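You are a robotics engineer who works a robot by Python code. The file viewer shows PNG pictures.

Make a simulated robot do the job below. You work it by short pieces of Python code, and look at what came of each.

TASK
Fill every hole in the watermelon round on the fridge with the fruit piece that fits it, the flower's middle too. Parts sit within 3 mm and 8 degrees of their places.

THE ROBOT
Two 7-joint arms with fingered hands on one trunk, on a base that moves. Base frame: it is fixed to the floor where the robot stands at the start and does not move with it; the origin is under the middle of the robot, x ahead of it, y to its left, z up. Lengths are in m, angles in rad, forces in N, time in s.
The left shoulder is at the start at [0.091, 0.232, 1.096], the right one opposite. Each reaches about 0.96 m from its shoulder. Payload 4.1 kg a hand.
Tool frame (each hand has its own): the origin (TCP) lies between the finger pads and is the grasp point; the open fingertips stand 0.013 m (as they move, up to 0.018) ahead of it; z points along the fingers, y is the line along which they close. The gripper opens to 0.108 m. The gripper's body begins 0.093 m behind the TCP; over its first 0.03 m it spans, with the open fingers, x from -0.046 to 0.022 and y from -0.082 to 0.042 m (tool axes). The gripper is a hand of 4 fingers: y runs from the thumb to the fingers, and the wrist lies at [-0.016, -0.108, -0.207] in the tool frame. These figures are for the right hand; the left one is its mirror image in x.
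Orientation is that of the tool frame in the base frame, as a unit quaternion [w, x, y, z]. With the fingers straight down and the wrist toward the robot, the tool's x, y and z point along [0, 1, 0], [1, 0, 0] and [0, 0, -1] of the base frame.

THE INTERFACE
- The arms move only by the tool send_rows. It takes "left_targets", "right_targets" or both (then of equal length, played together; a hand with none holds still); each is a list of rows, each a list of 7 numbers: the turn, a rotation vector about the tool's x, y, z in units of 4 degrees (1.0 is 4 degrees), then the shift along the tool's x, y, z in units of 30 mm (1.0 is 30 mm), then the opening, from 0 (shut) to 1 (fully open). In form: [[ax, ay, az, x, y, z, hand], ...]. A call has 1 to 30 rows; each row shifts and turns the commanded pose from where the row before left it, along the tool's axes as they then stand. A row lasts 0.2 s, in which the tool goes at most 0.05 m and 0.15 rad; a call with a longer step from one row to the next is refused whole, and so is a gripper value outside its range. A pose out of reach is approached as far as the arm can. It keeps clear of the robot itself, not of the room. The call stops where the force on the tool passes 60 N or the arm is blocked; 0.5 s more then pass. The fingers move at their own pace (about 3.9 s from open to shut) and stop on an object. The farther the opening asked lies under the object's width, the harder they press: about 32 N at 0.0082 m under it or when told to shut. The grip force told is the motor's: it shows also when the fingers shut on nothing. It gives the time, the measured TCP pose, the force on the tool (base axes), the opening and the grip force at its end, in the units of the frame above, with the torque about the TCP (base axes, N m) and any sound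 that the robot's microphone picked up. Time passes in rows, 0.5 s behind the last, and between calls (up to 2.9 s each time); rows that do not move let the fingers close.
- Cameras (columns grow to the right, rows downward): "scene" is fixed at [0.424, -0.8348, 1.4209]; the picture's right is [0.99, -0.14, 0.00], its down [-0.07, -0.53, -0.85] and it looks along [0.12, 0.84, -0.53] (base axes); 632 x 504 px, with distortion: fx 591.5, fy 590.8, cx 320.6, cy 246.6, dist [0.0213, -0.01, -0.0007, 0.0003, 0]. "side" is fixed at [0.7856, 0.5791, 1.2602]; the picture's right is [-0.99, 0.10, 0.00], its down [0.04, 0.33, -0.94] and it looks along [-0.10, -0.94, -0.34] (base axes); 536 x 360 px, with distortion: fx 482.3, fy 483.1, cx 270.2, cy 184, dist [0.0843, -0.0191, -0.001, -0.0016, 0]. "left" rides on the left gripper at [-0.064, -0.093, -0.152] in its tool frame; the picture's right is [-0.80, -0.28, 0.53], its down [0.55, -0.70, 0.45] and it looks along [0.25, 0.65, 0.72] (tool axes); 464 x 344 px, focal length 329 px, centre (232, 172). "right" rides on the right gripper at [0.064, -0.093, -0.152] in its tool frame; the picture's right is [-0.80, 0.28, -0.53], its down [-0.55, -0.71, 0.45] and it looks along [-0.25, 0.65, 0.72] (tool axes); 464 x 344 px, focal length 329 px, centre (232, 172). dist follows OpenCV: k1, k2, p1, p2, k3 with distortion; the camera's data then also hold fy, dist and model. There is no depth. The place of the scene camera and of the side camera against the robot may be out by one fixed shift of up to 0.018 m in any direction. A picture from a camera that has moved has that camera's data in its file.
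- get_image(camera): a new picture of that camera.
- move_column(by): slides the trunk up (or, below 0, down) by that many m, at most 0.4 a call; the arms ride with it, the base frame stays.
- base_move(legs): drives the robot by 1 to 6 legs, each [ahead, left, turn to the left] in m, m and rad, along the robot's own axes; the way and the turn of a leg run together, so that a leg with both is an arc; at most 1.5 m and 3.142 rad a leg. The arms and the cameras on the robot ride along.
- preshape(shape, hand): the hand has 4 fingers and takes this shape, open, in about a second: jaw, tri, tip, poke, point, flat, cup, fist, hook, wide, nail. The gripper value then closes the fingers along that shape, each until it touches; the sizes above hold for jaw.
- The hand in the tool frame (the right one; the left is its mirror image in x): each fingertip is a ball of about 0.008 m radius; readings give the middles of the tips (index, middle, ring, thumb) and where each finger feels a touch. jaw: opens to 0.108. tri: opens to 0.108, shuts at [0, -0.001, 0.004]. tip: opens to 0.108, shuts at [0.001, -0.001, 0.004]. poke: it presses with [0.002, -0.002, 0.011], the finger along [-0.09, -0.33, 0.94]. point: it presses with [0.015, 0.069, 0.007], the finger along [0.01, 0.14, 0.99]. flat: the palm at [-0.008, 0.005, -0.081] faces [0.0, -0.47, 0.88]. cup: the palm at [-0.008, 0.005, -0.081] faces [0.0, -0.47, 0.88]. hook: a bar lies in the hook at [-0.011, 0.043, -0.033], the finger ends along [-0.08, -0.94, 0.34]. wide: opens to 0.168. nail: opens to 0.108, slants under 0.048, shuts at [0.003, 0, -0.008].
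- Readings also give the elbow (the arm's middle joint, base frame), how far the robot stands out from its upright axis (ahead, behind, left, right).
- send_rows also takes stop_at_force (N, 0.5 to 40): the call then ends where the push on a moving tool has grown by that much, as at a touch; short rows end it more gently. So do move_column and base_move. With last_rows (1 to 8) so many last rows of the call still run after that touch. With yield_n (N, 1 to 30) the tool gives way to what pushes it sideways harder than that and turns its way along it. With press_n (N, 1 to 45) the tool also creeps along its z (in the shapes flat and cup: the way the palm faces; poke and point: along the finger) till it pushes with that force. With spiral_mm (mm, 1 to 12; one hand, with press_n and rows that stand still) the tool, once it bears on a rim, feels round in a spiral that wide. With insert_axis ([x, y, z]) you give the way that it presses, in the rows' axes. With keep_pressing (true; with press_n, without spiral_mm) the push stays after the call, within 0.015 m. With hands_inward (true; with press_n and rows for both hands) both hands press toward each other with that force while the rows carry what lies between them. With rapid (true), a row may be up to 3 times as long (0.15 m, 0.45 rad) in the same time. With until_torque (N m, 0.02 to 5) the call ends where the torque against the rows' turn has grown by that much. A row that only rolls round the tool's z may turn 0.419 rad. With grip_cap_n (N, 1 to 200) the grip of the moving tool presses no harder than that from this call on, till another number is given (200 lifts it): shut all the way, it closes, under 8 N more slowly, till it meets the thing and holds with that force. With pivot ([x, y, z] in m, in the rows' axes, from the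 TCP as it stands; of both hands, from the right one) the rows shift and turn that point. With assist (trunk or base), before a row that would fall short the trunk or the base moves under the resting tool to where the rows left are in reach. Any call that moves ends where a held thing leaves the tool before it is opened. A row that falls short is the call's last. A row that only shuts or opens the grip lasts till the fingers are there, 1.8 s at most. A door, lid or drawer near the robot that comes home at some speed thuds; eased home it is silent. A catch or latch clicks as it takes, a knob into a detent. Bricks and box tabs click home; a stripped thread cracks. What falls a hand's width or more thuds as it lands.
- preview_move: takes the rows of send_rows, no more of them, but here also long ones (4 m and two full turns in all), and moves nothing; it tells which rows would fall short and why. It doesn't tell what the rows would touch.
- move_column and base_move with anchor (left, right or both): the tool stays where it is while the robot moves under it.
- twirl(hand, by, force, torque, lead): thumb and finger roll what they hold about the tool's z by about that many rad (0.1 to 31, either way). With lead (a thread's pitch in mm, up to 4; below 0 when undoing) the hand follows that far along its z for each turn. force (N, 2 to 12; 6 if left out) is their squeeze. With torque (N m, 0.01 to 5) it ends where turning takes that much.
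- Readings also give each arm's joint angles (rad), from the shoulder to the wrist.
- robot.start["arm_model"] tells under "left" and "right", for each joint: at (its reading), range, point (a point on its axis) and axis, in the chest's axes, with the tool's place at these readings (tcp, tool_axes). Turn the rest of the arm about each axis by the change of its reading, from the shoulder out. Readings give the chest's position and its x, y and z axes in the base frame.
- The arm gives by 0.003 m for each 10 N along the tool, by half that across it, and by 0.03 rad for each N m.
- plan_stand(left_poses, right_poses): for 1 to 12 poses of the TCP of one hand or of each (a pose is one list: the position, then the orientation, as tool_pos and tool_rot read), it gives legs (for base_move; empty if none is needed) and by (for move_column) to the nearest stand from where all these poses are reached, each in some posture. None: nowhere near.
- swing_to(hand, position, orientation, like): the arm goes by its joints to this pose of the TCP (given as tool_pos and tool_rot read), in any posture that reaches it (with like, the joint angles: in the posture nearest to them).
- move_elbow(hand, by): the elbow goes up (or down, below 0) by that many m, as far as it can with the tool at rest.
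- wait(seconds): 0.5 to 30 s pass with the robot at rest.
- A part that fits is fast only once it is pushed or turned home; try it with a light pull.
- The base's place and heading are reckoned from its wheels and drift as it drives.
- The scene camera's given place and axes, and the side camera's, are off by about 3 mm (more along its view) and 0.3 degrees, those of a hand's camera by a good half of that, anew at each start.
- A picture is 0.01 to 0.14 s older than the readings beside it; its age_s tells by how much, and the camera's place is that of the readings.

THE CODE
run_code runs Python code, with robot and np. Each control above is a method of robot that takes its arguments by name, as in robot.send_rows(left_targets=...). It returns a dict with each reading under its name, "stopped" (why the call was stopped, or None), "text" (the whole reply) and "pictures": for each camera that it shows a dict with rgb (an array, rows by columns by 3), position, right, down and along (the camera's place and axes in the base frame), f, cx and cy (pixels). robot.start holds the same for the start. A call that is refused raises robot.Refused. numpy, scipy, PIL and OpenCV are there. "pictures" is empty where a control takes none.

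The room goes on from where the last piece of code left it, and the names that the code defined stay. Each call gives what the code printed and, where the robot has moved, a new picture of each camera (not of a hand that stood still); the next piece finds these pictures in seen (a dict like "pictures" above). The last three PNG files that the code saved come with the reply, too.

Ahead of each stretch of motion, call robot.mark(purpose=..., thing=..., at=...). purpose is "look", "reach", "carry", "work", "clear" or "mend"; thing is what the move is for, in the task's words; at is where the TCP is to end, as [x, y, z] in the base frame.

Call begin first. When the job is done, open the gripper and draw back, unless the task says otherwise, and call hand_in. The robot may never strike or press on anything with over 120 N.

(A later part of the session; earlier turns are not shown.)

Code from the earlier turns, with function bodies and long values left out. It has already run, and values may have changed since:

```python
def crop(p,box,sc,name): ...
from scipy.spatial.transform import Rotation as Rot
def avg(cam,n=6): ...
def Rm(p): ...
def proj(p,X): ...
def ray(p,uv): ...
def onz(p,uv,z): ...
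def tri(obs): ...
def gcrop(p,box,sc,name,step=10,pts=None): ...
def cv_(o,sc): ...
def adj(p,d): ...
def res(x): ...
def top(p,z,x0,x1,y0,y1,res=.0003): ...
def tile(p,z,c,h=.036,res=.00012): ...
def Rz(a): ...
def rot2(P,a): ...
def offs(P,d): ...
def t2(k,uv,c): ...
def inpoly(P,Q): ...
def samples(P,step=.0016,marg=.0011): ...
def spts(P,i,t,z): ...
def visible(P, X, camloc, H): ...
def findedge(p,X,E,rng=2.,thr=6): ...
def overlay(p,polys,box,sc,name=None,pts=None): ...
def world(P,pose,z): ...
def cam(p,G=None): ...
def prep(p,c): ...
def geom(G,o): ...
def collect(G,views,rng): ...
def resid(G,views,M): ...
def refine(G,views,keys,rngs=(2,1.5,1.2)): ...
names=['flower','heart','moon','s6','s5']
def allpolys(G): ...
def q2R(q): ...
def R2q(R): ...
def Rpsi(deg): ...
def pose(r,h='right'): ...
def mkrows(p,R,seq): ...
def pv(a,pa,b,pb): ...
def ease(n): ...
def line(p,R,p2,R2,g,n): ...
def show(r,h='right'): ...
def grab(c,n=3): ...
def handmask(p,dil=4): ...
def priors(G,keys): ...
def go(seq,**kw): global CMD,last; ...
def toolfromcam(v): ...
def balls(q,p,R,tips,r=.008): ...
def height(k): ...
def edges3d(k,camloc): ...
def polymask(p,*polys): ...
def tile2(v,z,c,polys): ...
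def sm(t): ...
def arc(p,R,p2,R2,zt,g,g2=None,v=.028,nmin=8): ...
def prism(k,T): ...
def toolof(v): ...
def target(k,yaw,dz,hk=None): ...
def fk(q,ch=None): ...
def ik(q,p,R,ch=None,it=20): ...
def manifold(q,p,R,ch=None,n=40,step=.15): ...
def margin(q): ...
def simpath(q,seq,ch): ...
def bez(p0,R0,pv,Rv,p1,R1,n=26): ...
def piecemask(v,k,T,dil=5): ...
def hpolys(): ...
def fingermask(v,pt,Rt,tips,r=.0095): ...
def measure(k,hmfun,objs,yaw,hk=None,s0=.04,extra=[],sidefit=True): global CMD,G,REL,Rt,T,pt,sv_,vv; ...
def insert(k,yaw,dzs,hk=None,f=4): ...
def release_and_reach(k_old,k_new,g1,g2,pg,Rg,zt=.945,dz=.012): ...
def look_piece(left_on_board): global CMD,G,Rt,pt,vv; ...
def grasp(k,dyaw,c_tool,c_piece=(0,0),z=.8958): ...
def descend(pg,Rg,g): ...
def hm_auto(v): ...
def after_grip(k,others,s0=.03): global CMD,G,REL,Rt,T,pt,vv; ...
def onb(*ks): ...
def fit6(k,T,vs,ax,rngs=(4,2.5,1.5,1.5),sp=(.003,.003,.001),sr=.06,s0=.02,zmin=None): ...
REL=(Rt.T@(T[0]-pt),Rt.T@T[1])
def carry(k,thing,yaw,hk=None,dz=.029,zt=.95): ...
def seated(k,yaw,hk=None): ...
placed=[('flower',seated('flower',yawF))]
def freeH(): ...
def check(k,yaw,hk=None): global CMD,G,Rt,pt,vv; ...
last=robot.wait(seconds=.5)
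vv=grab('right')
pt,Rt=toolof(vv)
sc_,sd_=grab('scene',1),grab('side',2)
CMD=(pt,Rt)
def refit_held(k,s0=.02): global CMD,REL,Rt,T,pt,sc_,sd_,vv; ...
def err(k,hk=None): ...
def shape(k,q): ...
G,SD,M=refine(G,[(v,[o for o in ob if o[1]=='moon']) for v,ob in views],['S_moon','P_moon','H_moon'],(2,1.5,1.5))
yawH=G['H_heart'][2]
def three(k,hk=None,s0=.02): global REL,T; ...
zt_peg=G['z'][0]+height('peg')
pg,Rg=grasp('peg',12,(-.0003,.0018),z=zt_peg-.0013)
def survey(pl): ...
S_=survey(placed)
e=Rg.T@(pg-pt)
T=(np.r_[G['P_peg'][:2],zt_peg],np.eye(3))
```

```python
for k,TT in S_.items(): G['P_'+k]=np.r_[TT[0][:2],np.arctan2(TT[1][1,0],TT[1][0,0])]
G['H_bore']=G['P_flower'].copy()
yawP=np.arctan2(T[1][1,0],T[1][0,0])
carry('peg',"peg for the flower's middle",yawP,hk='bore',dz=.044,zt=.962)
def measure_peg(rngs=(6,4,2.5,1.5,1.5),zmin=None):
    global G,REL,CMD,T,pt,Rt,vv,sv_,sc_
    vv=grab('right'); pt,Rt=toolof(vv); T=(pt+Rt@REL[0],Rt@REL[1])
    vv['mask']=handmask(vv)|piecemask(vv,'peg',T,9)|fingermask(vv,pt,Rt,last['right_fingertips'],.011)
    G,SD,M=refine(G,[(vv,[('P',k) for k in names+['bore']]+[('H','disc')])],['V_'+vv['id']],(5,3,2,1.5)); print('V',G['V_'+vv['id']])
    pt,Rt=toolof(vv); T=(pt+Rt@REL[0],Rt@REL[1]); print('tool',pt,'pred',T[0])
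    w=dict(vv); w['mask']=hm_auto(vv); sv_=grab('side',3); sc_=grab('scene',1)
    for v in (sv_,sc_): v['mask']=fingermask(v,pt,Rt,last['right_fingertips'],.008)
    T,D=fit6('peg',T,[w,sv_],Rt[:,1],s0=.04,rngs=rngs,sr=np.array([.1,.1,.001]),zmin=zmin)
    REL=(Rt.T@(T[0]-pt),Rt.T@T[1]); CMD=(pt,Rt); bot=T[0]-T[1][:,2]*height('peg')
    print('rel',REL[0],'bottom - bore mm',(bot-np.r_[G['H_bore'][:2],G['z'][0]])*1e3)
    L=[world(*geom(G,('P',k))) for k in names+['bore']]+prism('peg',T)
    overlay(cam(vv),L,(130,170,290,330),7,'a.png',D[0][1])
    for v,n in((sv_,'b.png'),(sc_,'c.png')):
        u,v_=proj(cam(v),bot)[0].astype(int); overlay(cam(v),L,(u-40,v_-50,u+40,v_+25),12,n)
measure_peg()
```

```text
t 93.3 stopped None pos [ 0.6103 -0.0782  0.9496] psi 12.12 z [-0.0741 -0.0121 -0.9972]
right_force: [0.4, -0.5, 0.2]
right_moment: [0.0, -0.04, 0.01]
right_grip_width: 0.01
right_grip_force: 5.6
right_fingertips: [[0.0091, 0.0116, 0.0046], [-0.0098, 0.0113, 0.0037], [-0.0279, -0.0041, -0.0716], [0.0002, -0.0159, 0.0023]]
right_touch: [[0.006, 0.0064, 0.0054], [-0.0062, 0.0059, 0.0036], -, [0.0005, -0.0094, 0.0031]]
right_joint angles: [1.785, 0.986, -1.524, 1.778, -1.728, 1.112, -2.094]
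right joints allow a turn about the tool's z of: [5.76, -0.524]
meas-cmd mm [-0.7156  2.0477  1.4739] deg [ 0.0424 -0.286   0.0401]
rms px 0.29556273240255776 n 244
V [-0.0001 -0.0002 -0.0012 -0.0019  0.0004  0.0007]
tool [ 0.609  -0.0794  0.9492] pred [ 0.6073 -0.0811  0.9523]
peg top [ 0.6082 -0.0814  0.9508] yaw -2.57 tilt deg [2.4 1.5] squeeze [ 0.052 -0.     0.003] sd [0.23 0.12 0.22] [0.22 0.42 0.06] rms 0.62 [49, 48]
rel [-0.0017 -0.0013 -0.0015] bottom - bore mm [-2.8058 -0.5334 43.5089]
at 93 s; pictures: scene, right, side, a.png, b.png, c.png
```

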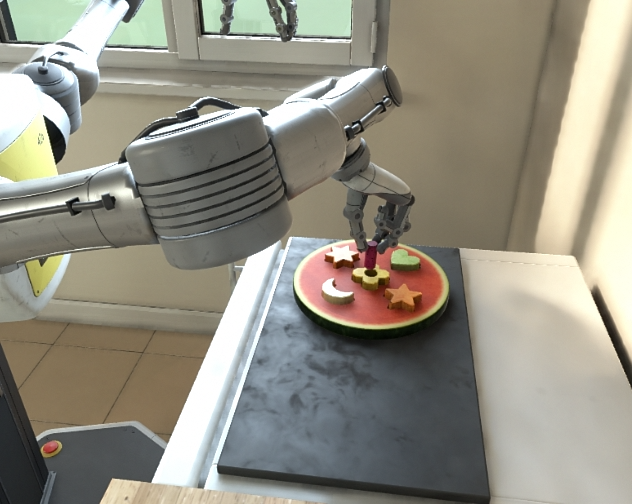

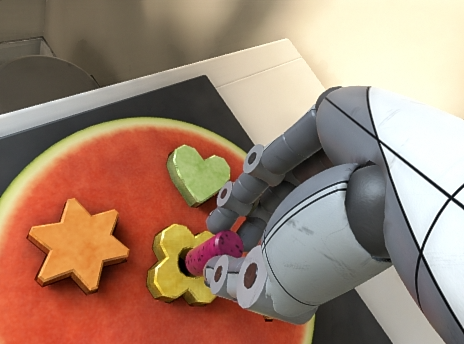

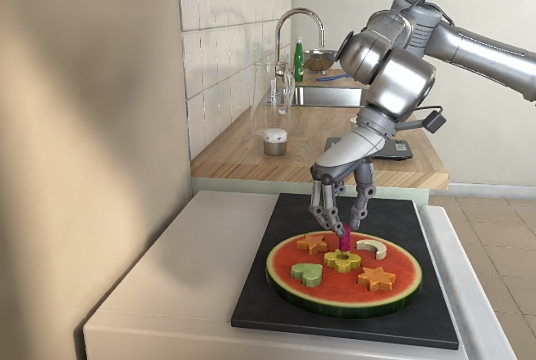

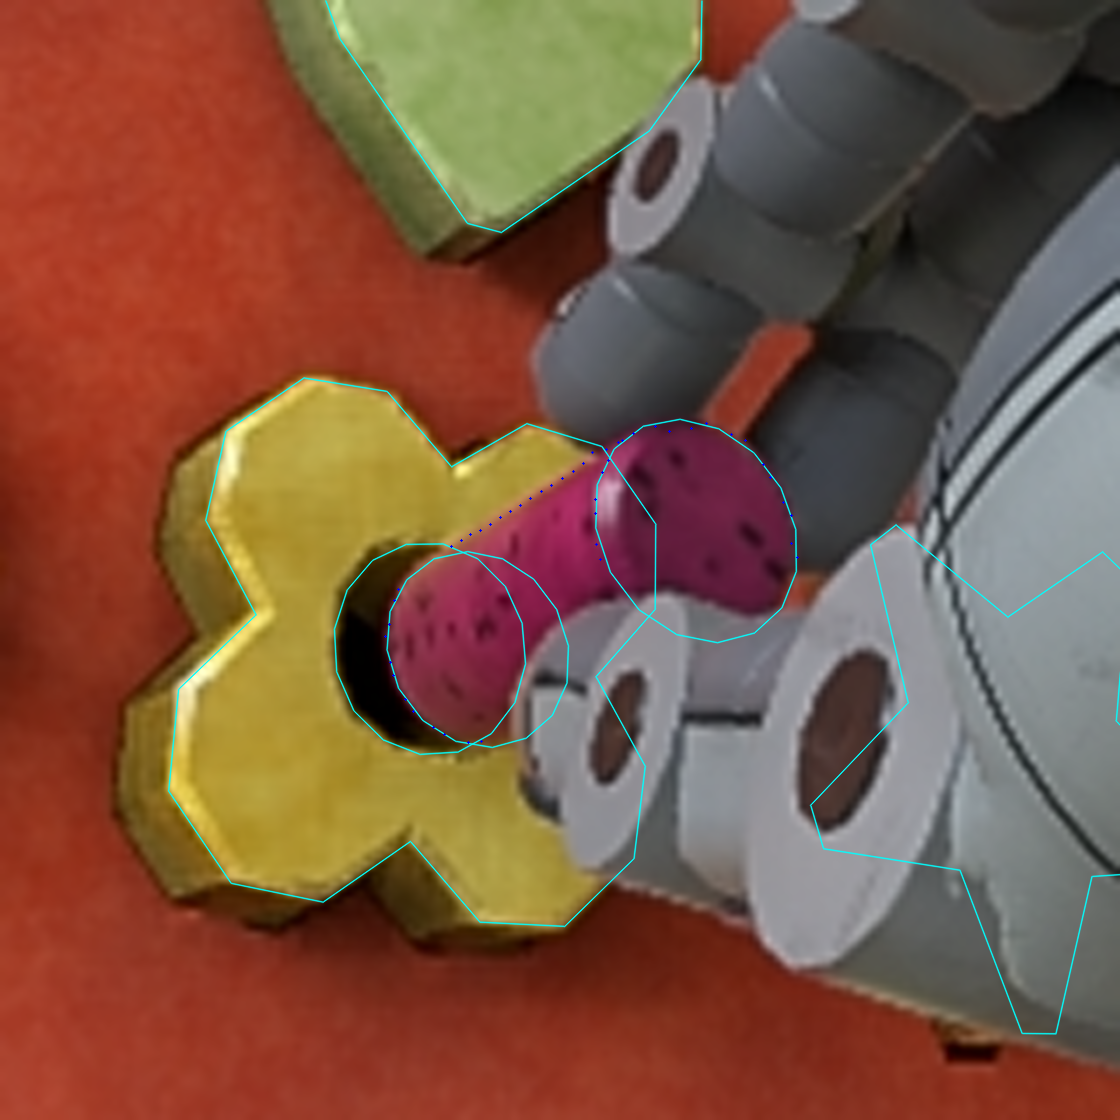

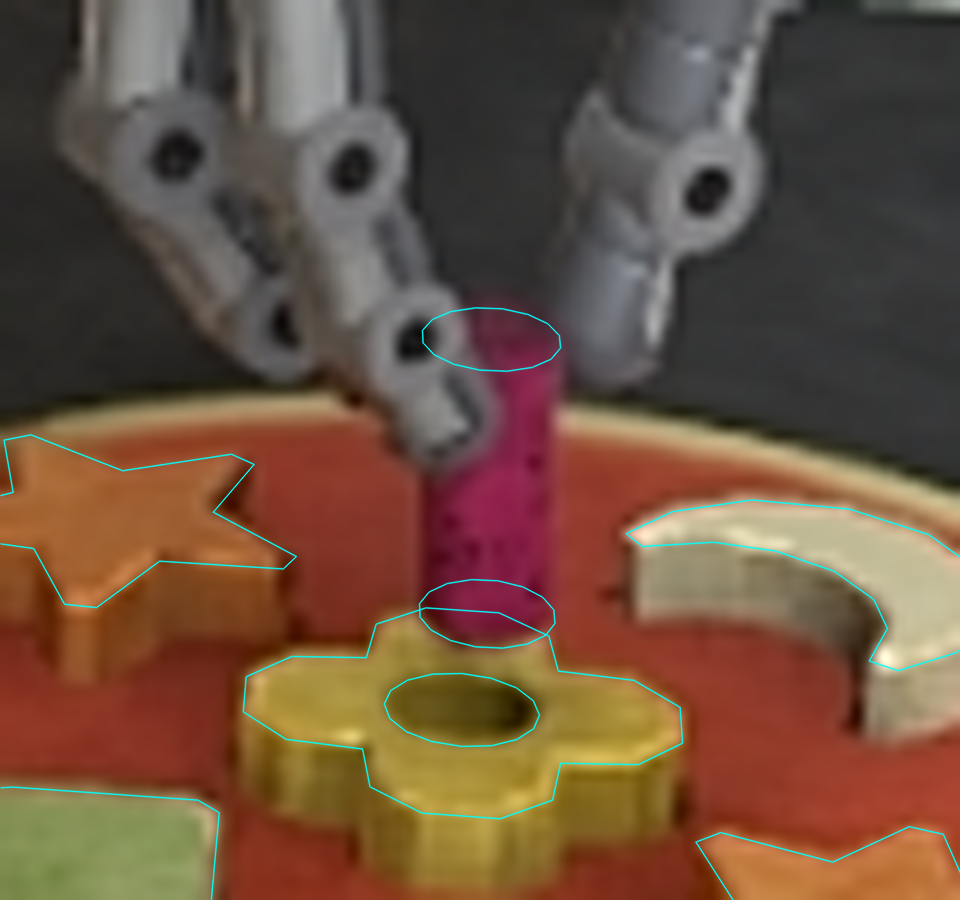

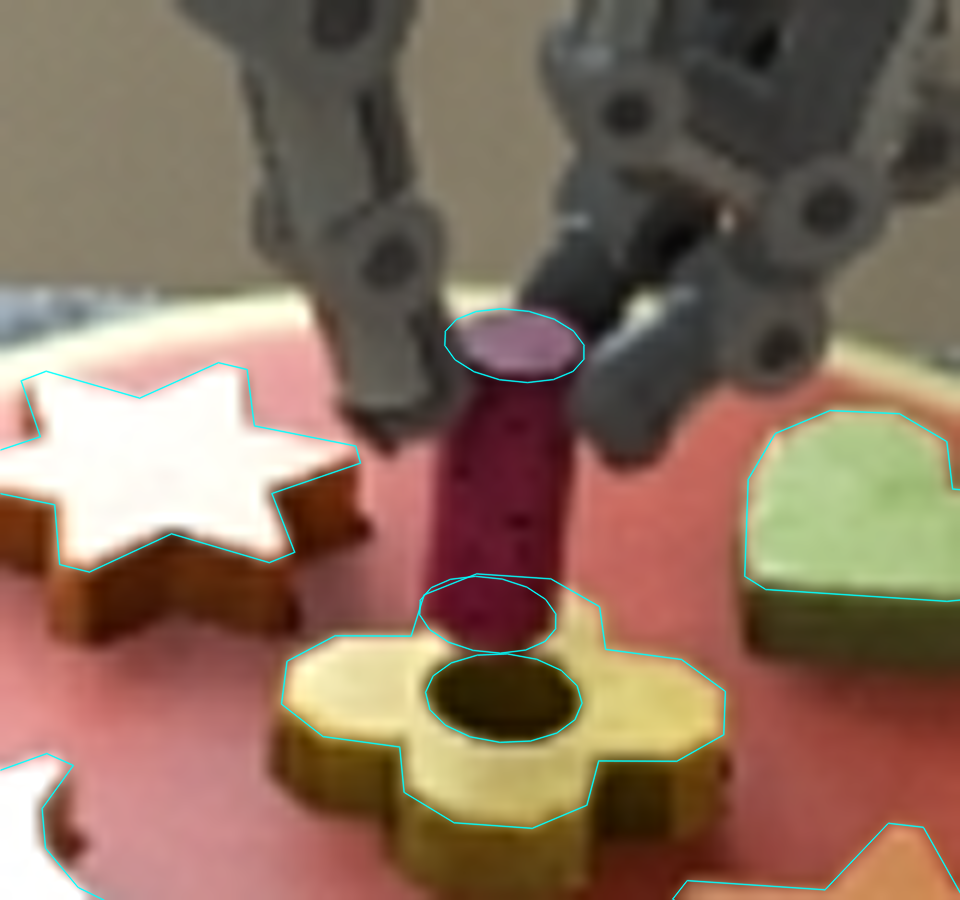

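```python
def peg3(zmin=None):
    global T,REL
    w=dict(vv); w['mask']=hm_auto(vv)
    T,D=fit6('peg',T,[w,sv_,sc_],Rt[:,1],s0=.05,rngs=(2,1.5,1.5),sr=np.array([.1,.1,.001]),zmin=zmin); REL=(Rt.T@(T[0]-pt),Rt.T@T[1]); print('err mm',err('peg','bore')*1e3)
peg3()
go([target('peg',yawP,d,'bore')+(0,) for d in (.039,.034)])
measure_peg(); peg3()
```

```text
peg top [ 0.6085 -0.0813  0.9506] yaw -2.57 tilt deg [2.61 1.61] squeeze [0.067 0.003 0.005] sd [0.19 0.11 0.15] [0.23 0.39 0.06] rms 0.62 [50, 49, 45]
err mm [-2.696  -0.5414]
t 94.2 stopped None pos [ 0.6109 -0.0786  0.9412] psi 12.2 z [-0.0358  0.0161 -0.9992]
right_force: [0.0, -0.1, 0.0]
right_moment: [-0.04, 0.03, 0.0]
right_grip_width: 0.0092
right_grip_force: 6.1
right_fingertips: [[0.0096, 0.0113, 0.0044], [-0.0098, 0.0113, 0.0037], [-0.0279, -0.0041, -0.0716], [0.0002, -0.0159, 0.0023]]
right_touch: [[0.0063, 0.006, 0.0056], [-0.0061, 0.0056, 0.005], -, [0.0001, -0.0099, 0.003]]
right_joint angles: [1.766, 1.004, -1.524, 1.82, -1.792, 1.07, -2.039]
right joints allow a turn about the tool's z of: [5.76, -0.524]
meas-cmd mm [0.9754 1.3795 1.2692] deg [-0.0168  0.3068  0.067 ]
rms px 0.33902187047390414 n 241
V [-0.0009 -0.0012 -0.001  -0.0011 -0.0012  0.0014]
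tool [ 0.6099 -0.08    0.94  ] pred [ 0.6094 -0.0819  0.9414]
peg top [ 0.6101 -0.0826  0.9416] yaw -2.53 tilt deg [ 0.86 -2.24] squeeze [ 0.074  0.001 -0.003] sd [0.23 0.17 0.21] [0.33 0.43 0.06] rms 0.58 [46, 44]
rel [-0.0025 -0.0004 -0.0016] bottom - bore mm [ 0.1533  0.8737 34.3274]
peg top [ 0.6101 -0.0824  0.9415] yaw -2.53 tilt deg [ 0.55 -1.77] squeeze [ 0.07  -0.002  0.002] sd [0.21 0.15 0.15] [0.32 0.42 0.06] rms 0.56 [46, 45, 45]
err mm [0.3493 0.7072]
at 94 s; pictures: scene, right, side, a.png, b.png, c.png
```

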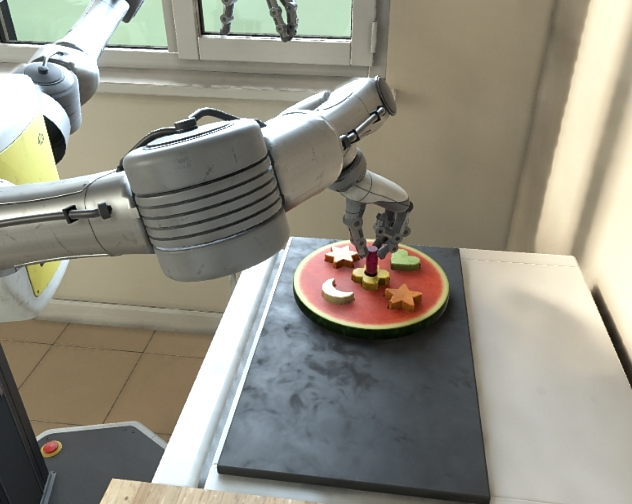

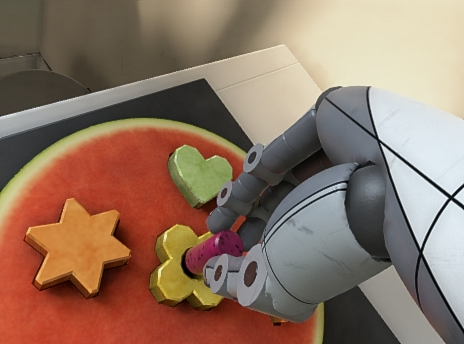

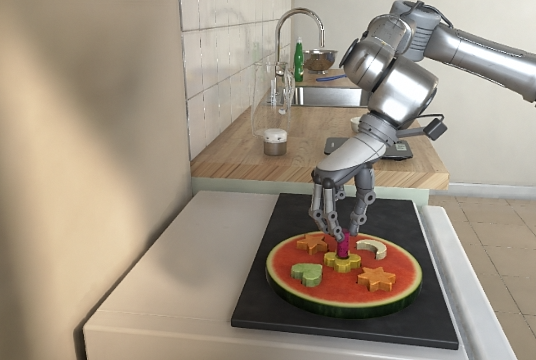

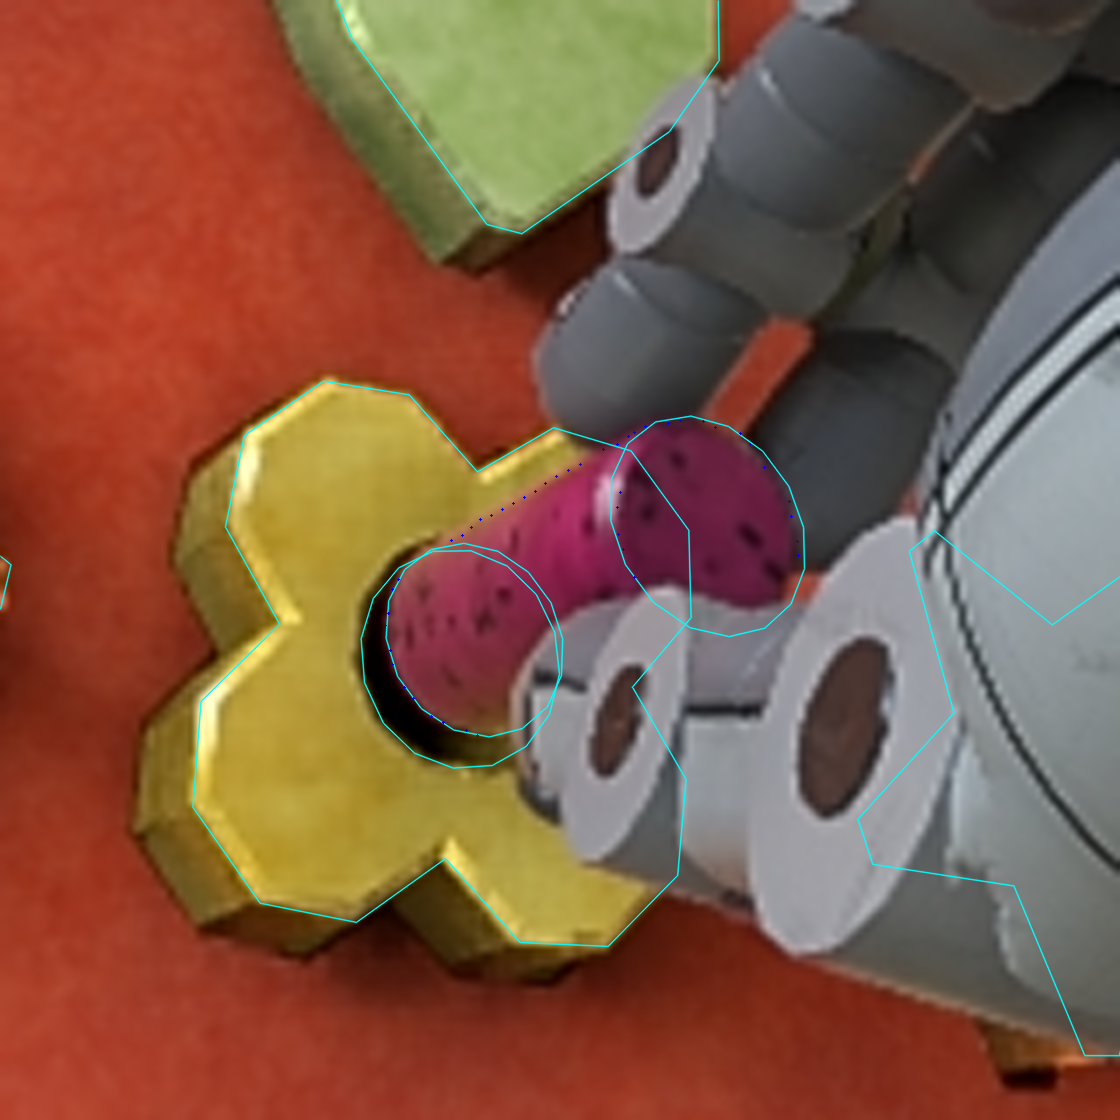

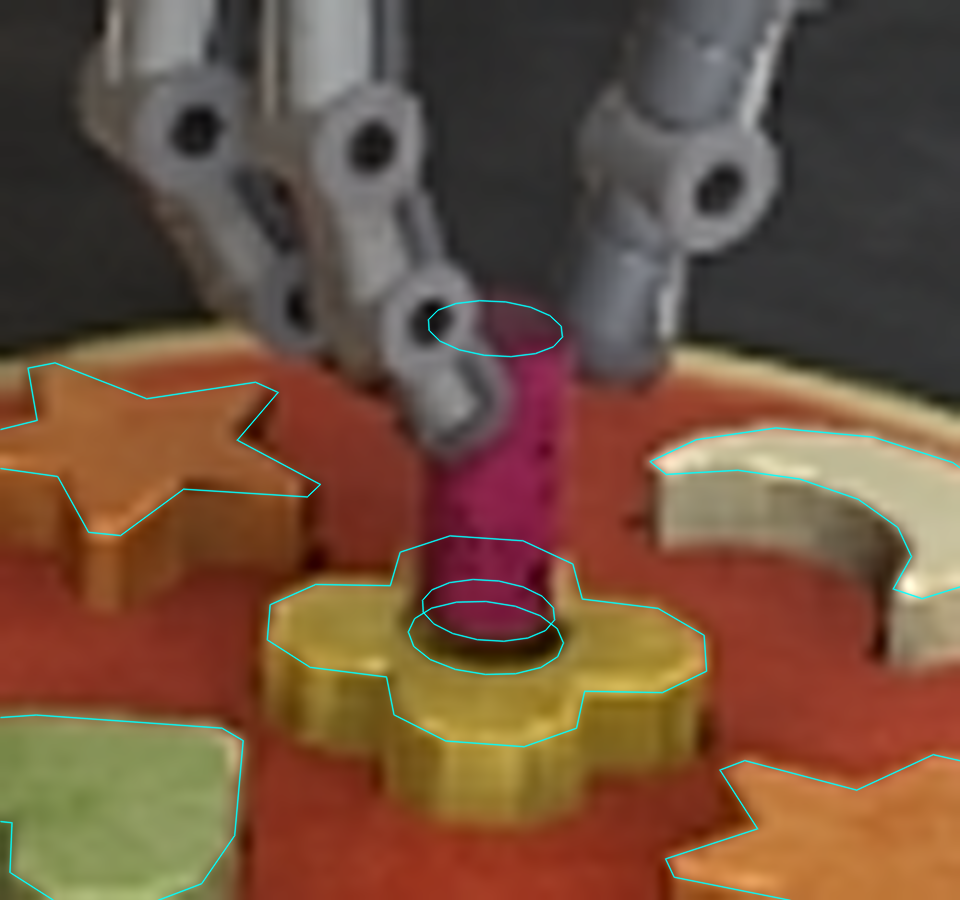

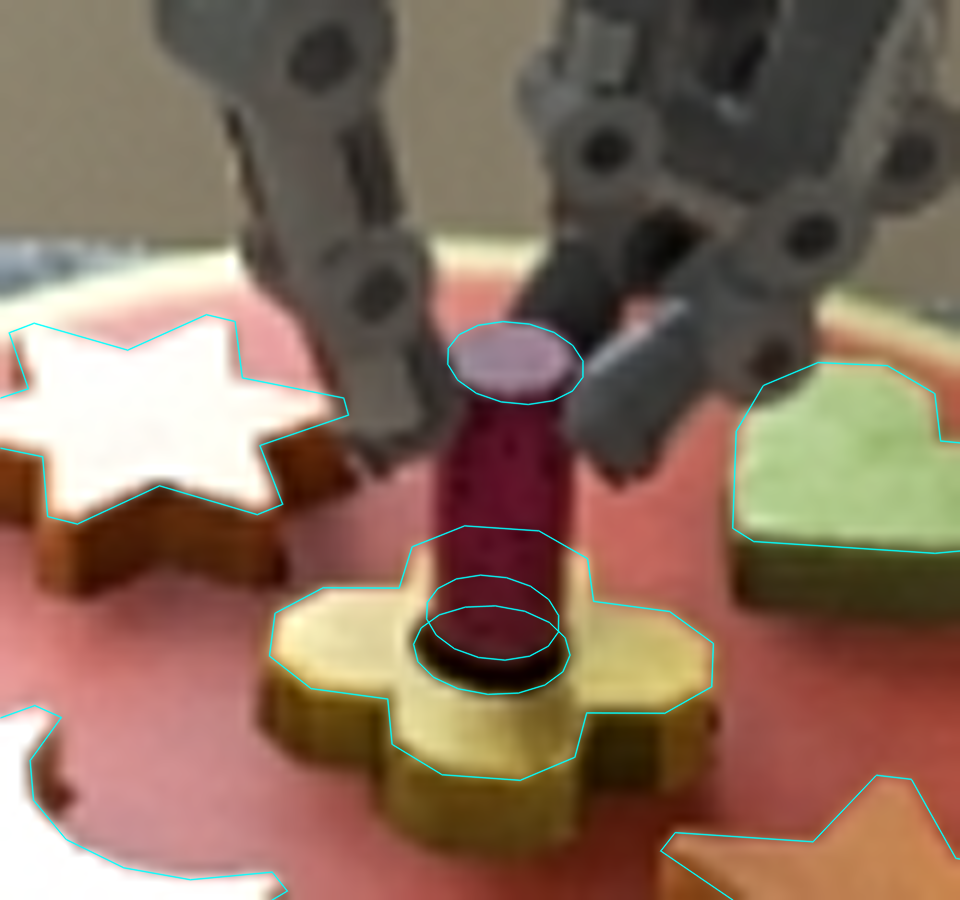

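```python
dz0=T[0][2]-zt_peg; print(dz0)
go([(pt+[-.0004,-.0005,d-dz0],Rt,0) for d in (.032,.0295,.026,.022,.0175,.013,.009,.006,.0035)],stop_at_force=3)
measure_peg(rngs=(3,2,1.5),zmin=G['z'][2]+.001)
```

```text
0.03413364426338561
t 96.5 stopped None pos [ 0.61   -0.0796  0.9091] psi 12.04 z [-0.0346  0.0177 -0.9992]
right_force: [-0.3, -0.4, -0.7]
right_moment: [-0.01, -0.01, 0.0]
right_grip_width: 0.0111
right_grip_force: 5.7
right_fingertips: [[0.0085, 0.0101, 0.0039], [-0.0101, 0.0101, 0.0042], [-0.0279, -0.0041, -0.0716], [0.0003, -0.018, 0.0034]]
right_touch: [[0.0052, 0.0063, 0.005], [-0.0058, 0.006, 0.0039], -, [-0.0001, -0.0103, 0.0034]]
right_joint angles: [1.724, 0.983, -1.539, 1.829, -1.857, 1.045, -1.997]
right joints allow a turn about the tool's z of: [5.76, -0.524]
meas-cmd mm [ 0.4518  0.9165 -0.312 ] deg [-0.1331 -0.0702  0.025 ]
rms px 0.3860672916278392 n 203
V [-0.0006 -0.0014 -0.0005 -0.0019 -0.0003  0.0013]
tool [ 0.6104 -0.0796  0.9094] pred [ 0.6106 -0.082   0.9108]
peg top [ 0.609  -0.0816  0.9116] yaw -2.49 tilt deg [ 0.25 -1.99] squeeze [ 0.044 -0.005 -0.001] sd [0.38 0.18 0.56] [0.96 1.92 0.06] rms 0.61 [29, 13]
rel [-0.0017 -0.0019 -0.0022] bottom - bore mm [-0.5262  1.6289  4.2713]
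at 96 s; pictures: scene, right, side, a.png, b.png, c.png
```

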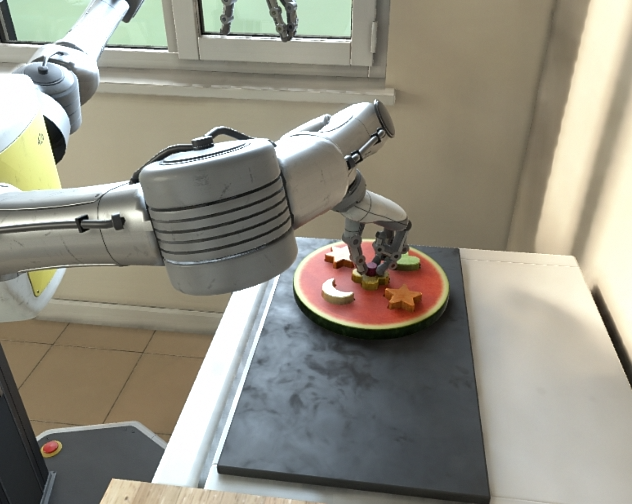

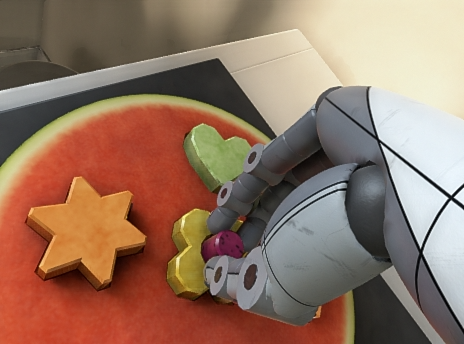

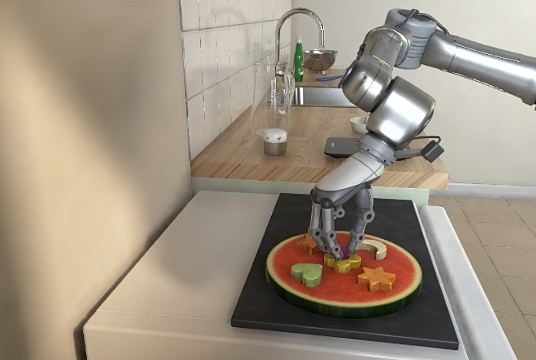

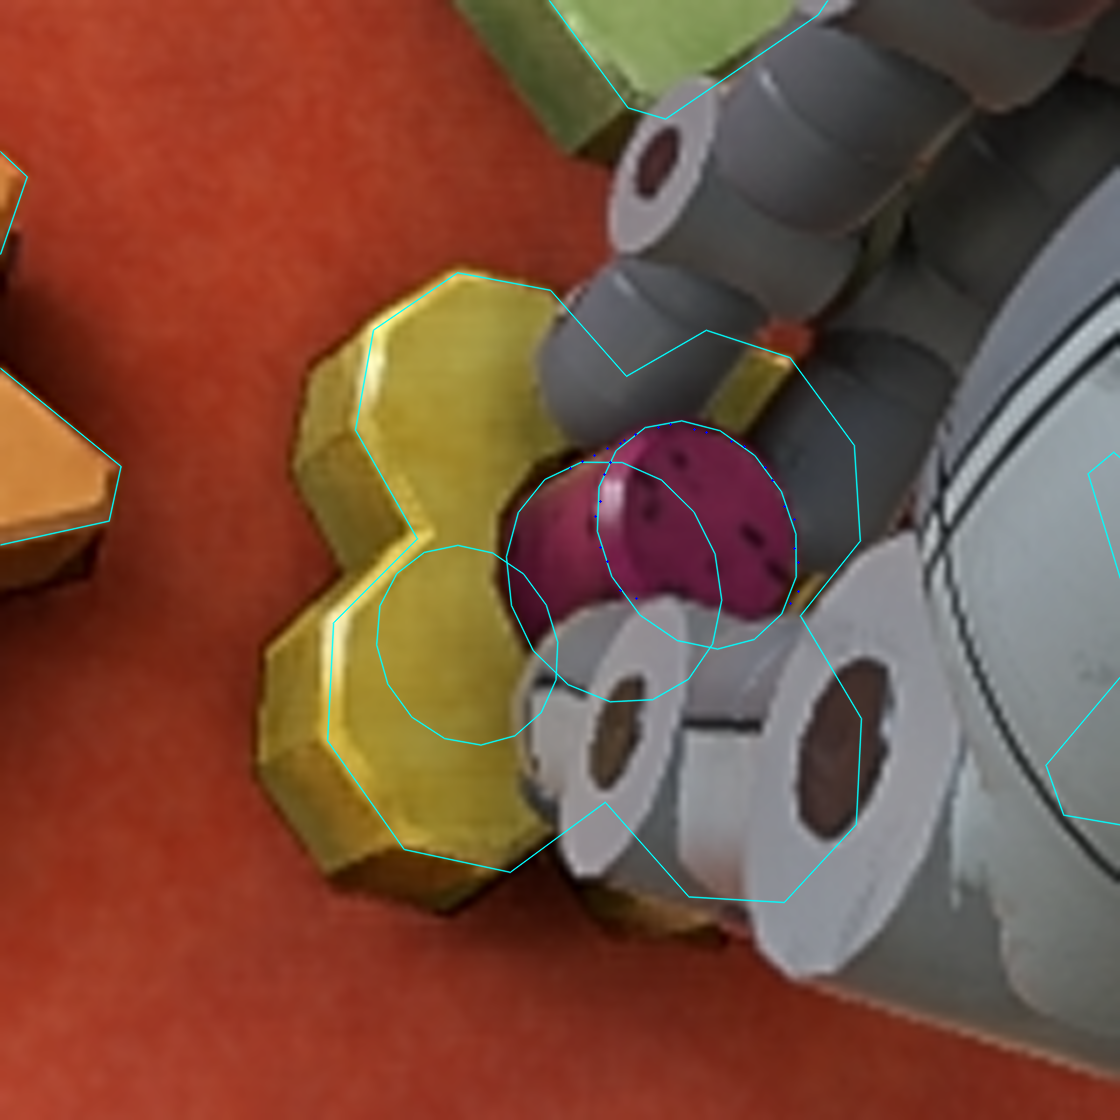

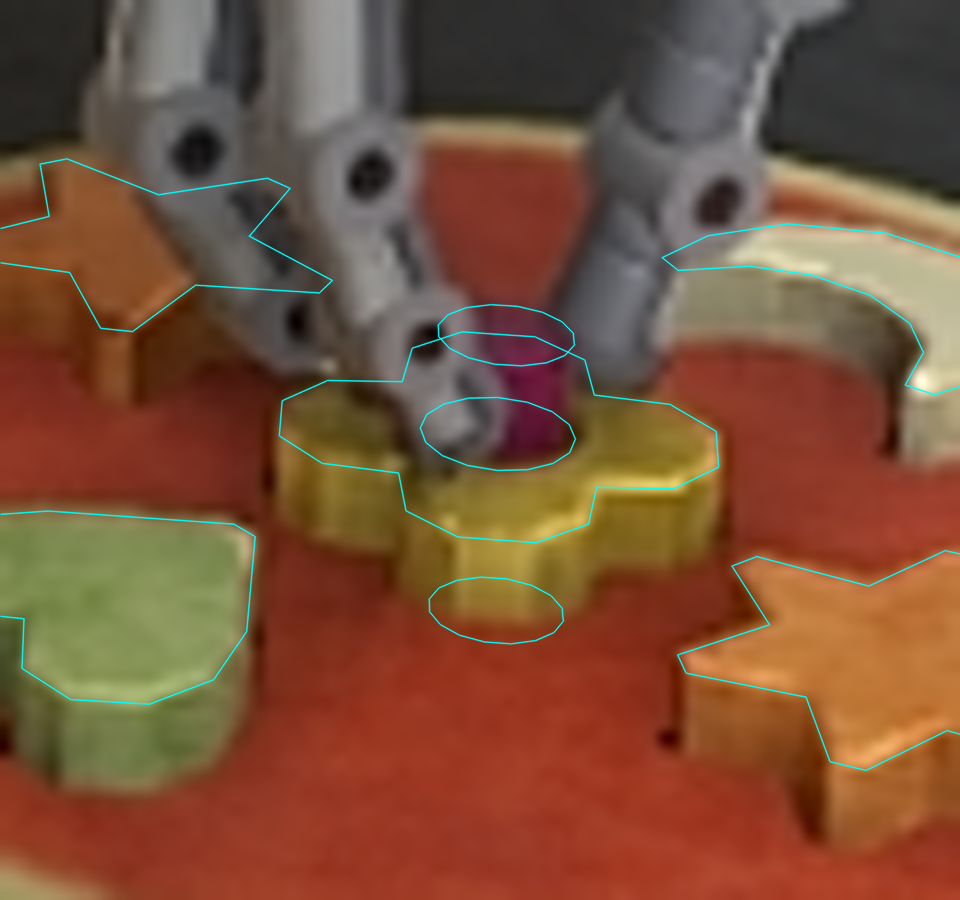

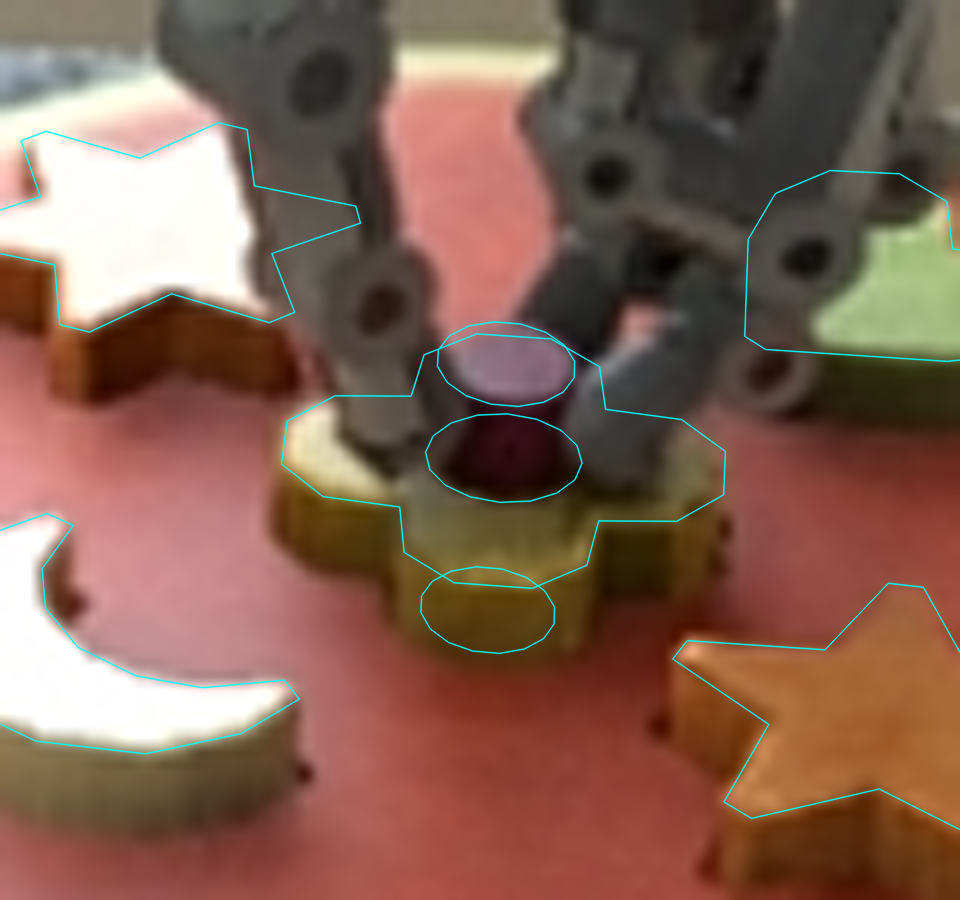

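```python
pe=np.array([.59,-.09,1.07])
robot.mark(purpose='clear',thing="peg for the flower's middle",at=list(pe))
go([(pt,Rt,.27)])
p1=pt+[0,0,.012]; p2=pt+[0,0,.032]
go([(p1,Rt,.27),(p2,Rt,.4)]+[(p2+(pe-p2)*u,Rt,1) for u in (.17,.34,.5,.64,.76,.86,.93,.98,1)],grip_cap_n=200)
S2=survey(placed+[('peg',seated('peg',0.,'flower'))])
print('peg - flower mm',(S2['peg'][0]-S2['flower'][0])*1e3)
```

```text
t 98.1 stopped None pos [ 0.6099 -0.0796  0.9095] psi 12.2 z [-0.033   0.0164 -0.9993]
right_force: [0.6, 0.2, -0.2]
right_mean force: [0.04, 0.14, 0.2]
right_moment: [0.01, -0.03, -0.01]
right_grip_width: 0.0282
right_grip_force: 0.0
right_fingertips: [[0.0104, 0.0218, 0.0046], [-0.0101, 0.0214, 0.004], [-0.0271, -0.0085, -0.0596], [-0.0008, -0.0233, 0.0028]]
right_touch: [-, [-0.0141, 0.0195, 0.013], -, -]
right_joint angles: [1.724, 0.983, -1.539, 1.831, -1.855, 1.045, -1.997]
right joints allow a turn about the tool's z of: [5.76, -0.524]
meas-cmd mm [-0.5221 -0.0143  0.1041] deg [-0.1218 -0.2018  0.1476]
t 100.6 stopped None pos [ 0.5882 -0.0904  1.0708] psi 12.2 z [-0.033   0.0164 -0.9993]
right_force: [-1.1, 0.4, 0.1]
right_moment: [0.03, 0.03, 0.04]
right_grip_width: 0.1048
right_grip_force: 0.1
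right_fingertips: [[0.0106, 0.0618, 0.0043], [-0.0085, 0.0608, 0.0047], [-0.0271, -0.0085, -0.0596], [-0.0069, -0.0608, 0.002]]
right_joint angles: [1.923, 1.094, -1.421, 1.77, -1.559, 1.234, -2.199]
right joints allow a turn about the tool's z of: [5.76, -0.524]
meas-cmd mm [-1.8 -0.4  0.8] deg [-0.1218 -0.2018  0.1476]
rms px 0.17443367203747984 n 170
melon shift mm [ 0.1771 -0.1528]
flower top [ 0.6091 -0.0816  0.8971] yaw 75.84 tilt deg [-0.07  0.58] squeeze [0. 0. 0.] sd [0.07 0.1  0.06] [0.21 0.22 0.27] rms 0.56 [170, 169]
    off mm [0.6054 0.3944 0.1548] deg [-0.5772 -0.0664  0.9205]
s5 top [ 0.6451 -0.1429  0.8972] yaw -0.76 tilt deg [0.49 1.13] squeeze [ 0.001 -0.    -0.   ] sd [0.09 0.11 0.07] [0.27 0.26 0.23] rms 0.63 [156, 154]
    off mm [ 1.4879 -0.1335  0.2272] deg [-1.1289  0.4907  0.1191]
s6 top [ 0.5734 -0.0211  0.8972] yaw 58.10 tilt deg [0.08 1.05] squeeze [ 0.001  0.    -0.   ] sd [0.08 0.1  0.06] [0.22 0.22 0.22] rms 0.61 [160, 160]
    off mm [-0.2638  0.3385  0.2758] deg [-1.0453  0.0887  1.161 ]
moon top [ 0.5466 -0.1168  0.8971] yaw 30.13 tilt deg [0.   0.71] squeeze [0. 0. 0.] sd [0.09 0.14 0.07] [0.26 0.34 0.43] rms 0.50 [124, 124]
    off mm [-0.3158  1.0692  0.1683] deg [-0.7136  0.0034 -0.0635]
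heart top [ 0.6716 -0.0457  0.8972] yaw 30.70 tilt deg [0.8  0.93] squeeze [-0. -0.  0.] sd [0.07 0.11 0.07] [0.22 0.31 0.35] rms 0.43 [118, 122]
    off mm [-0.2952 -0.2559  0.2669] deg [-0.9252  0.8035  0.627 ]
peg top [ 0.609  -0.0809  0.9068] yaw 0.02 tilt deg [2.51 4.61] squeeze [ 0.  0. -0.] sd [0.17 0.26 0.16] [1.14 1.45 3.2 ] rms 0.66 [38, 38]
    off mm [ 0.4475  1.1564 -0.5615] deg [-4.6119  2.5195  0.1236]
peg - flower mm [-0.1579  0.7619  9.6554]
at 101 s; pictures: scene, right, side, b.png, c.png
```

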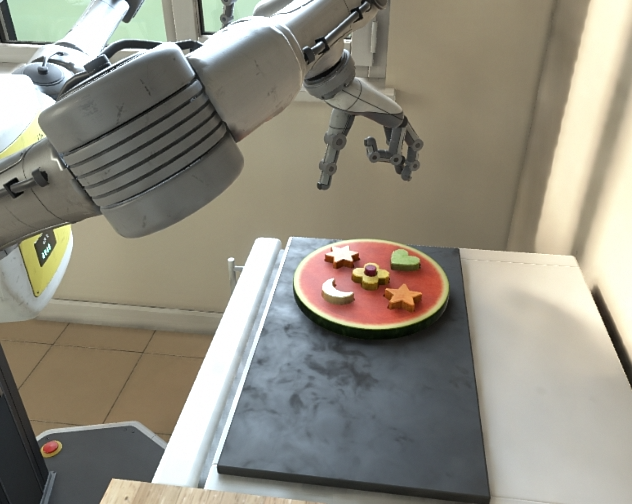

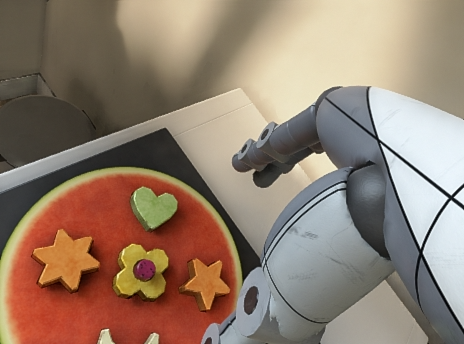

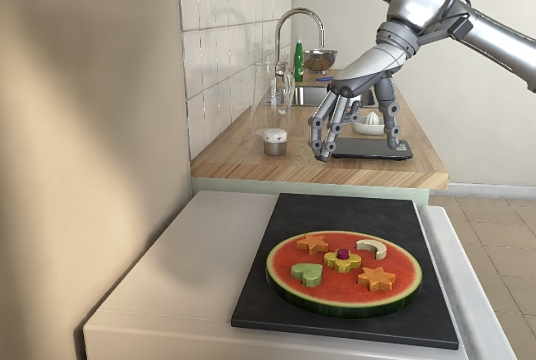

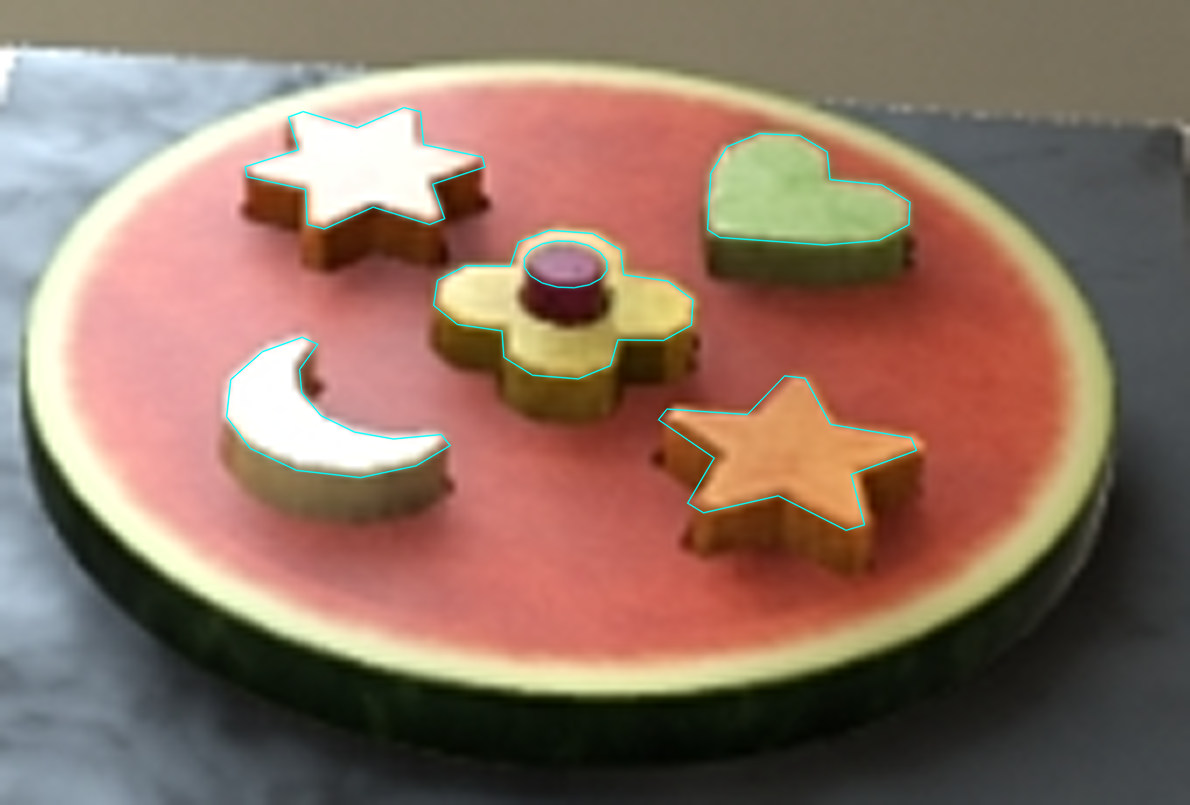

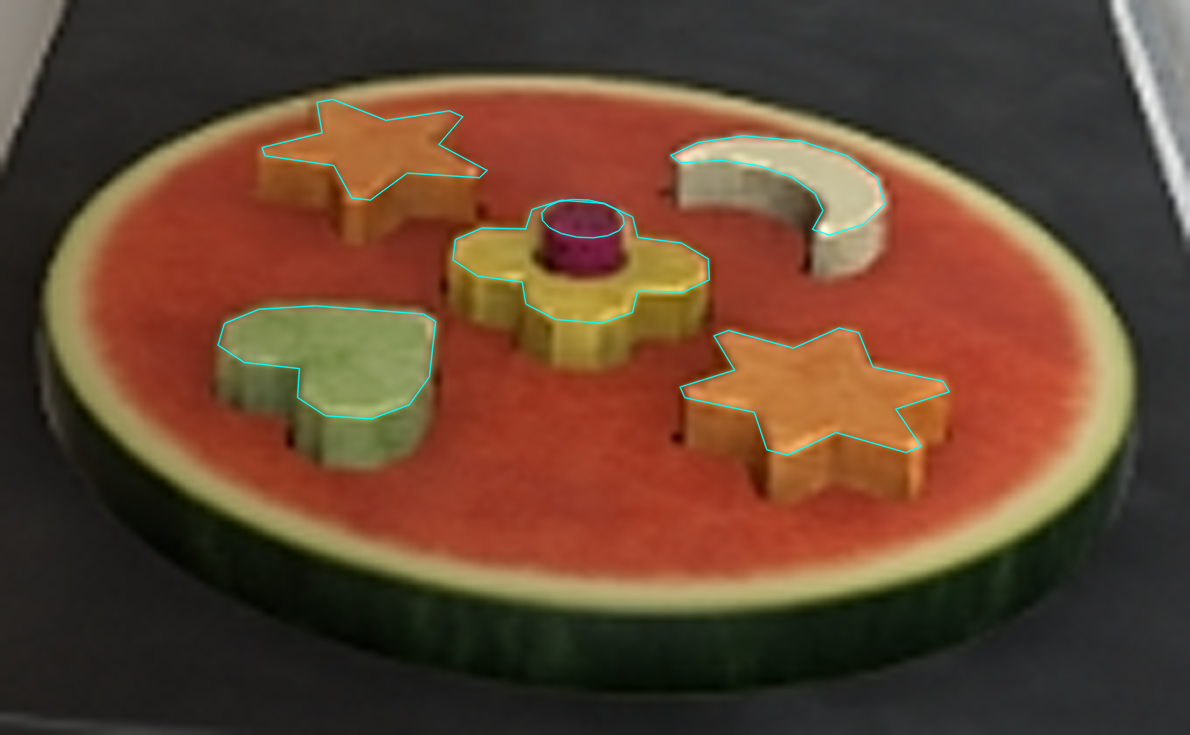

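Request:
hand_in()

```text
Handed in.
```

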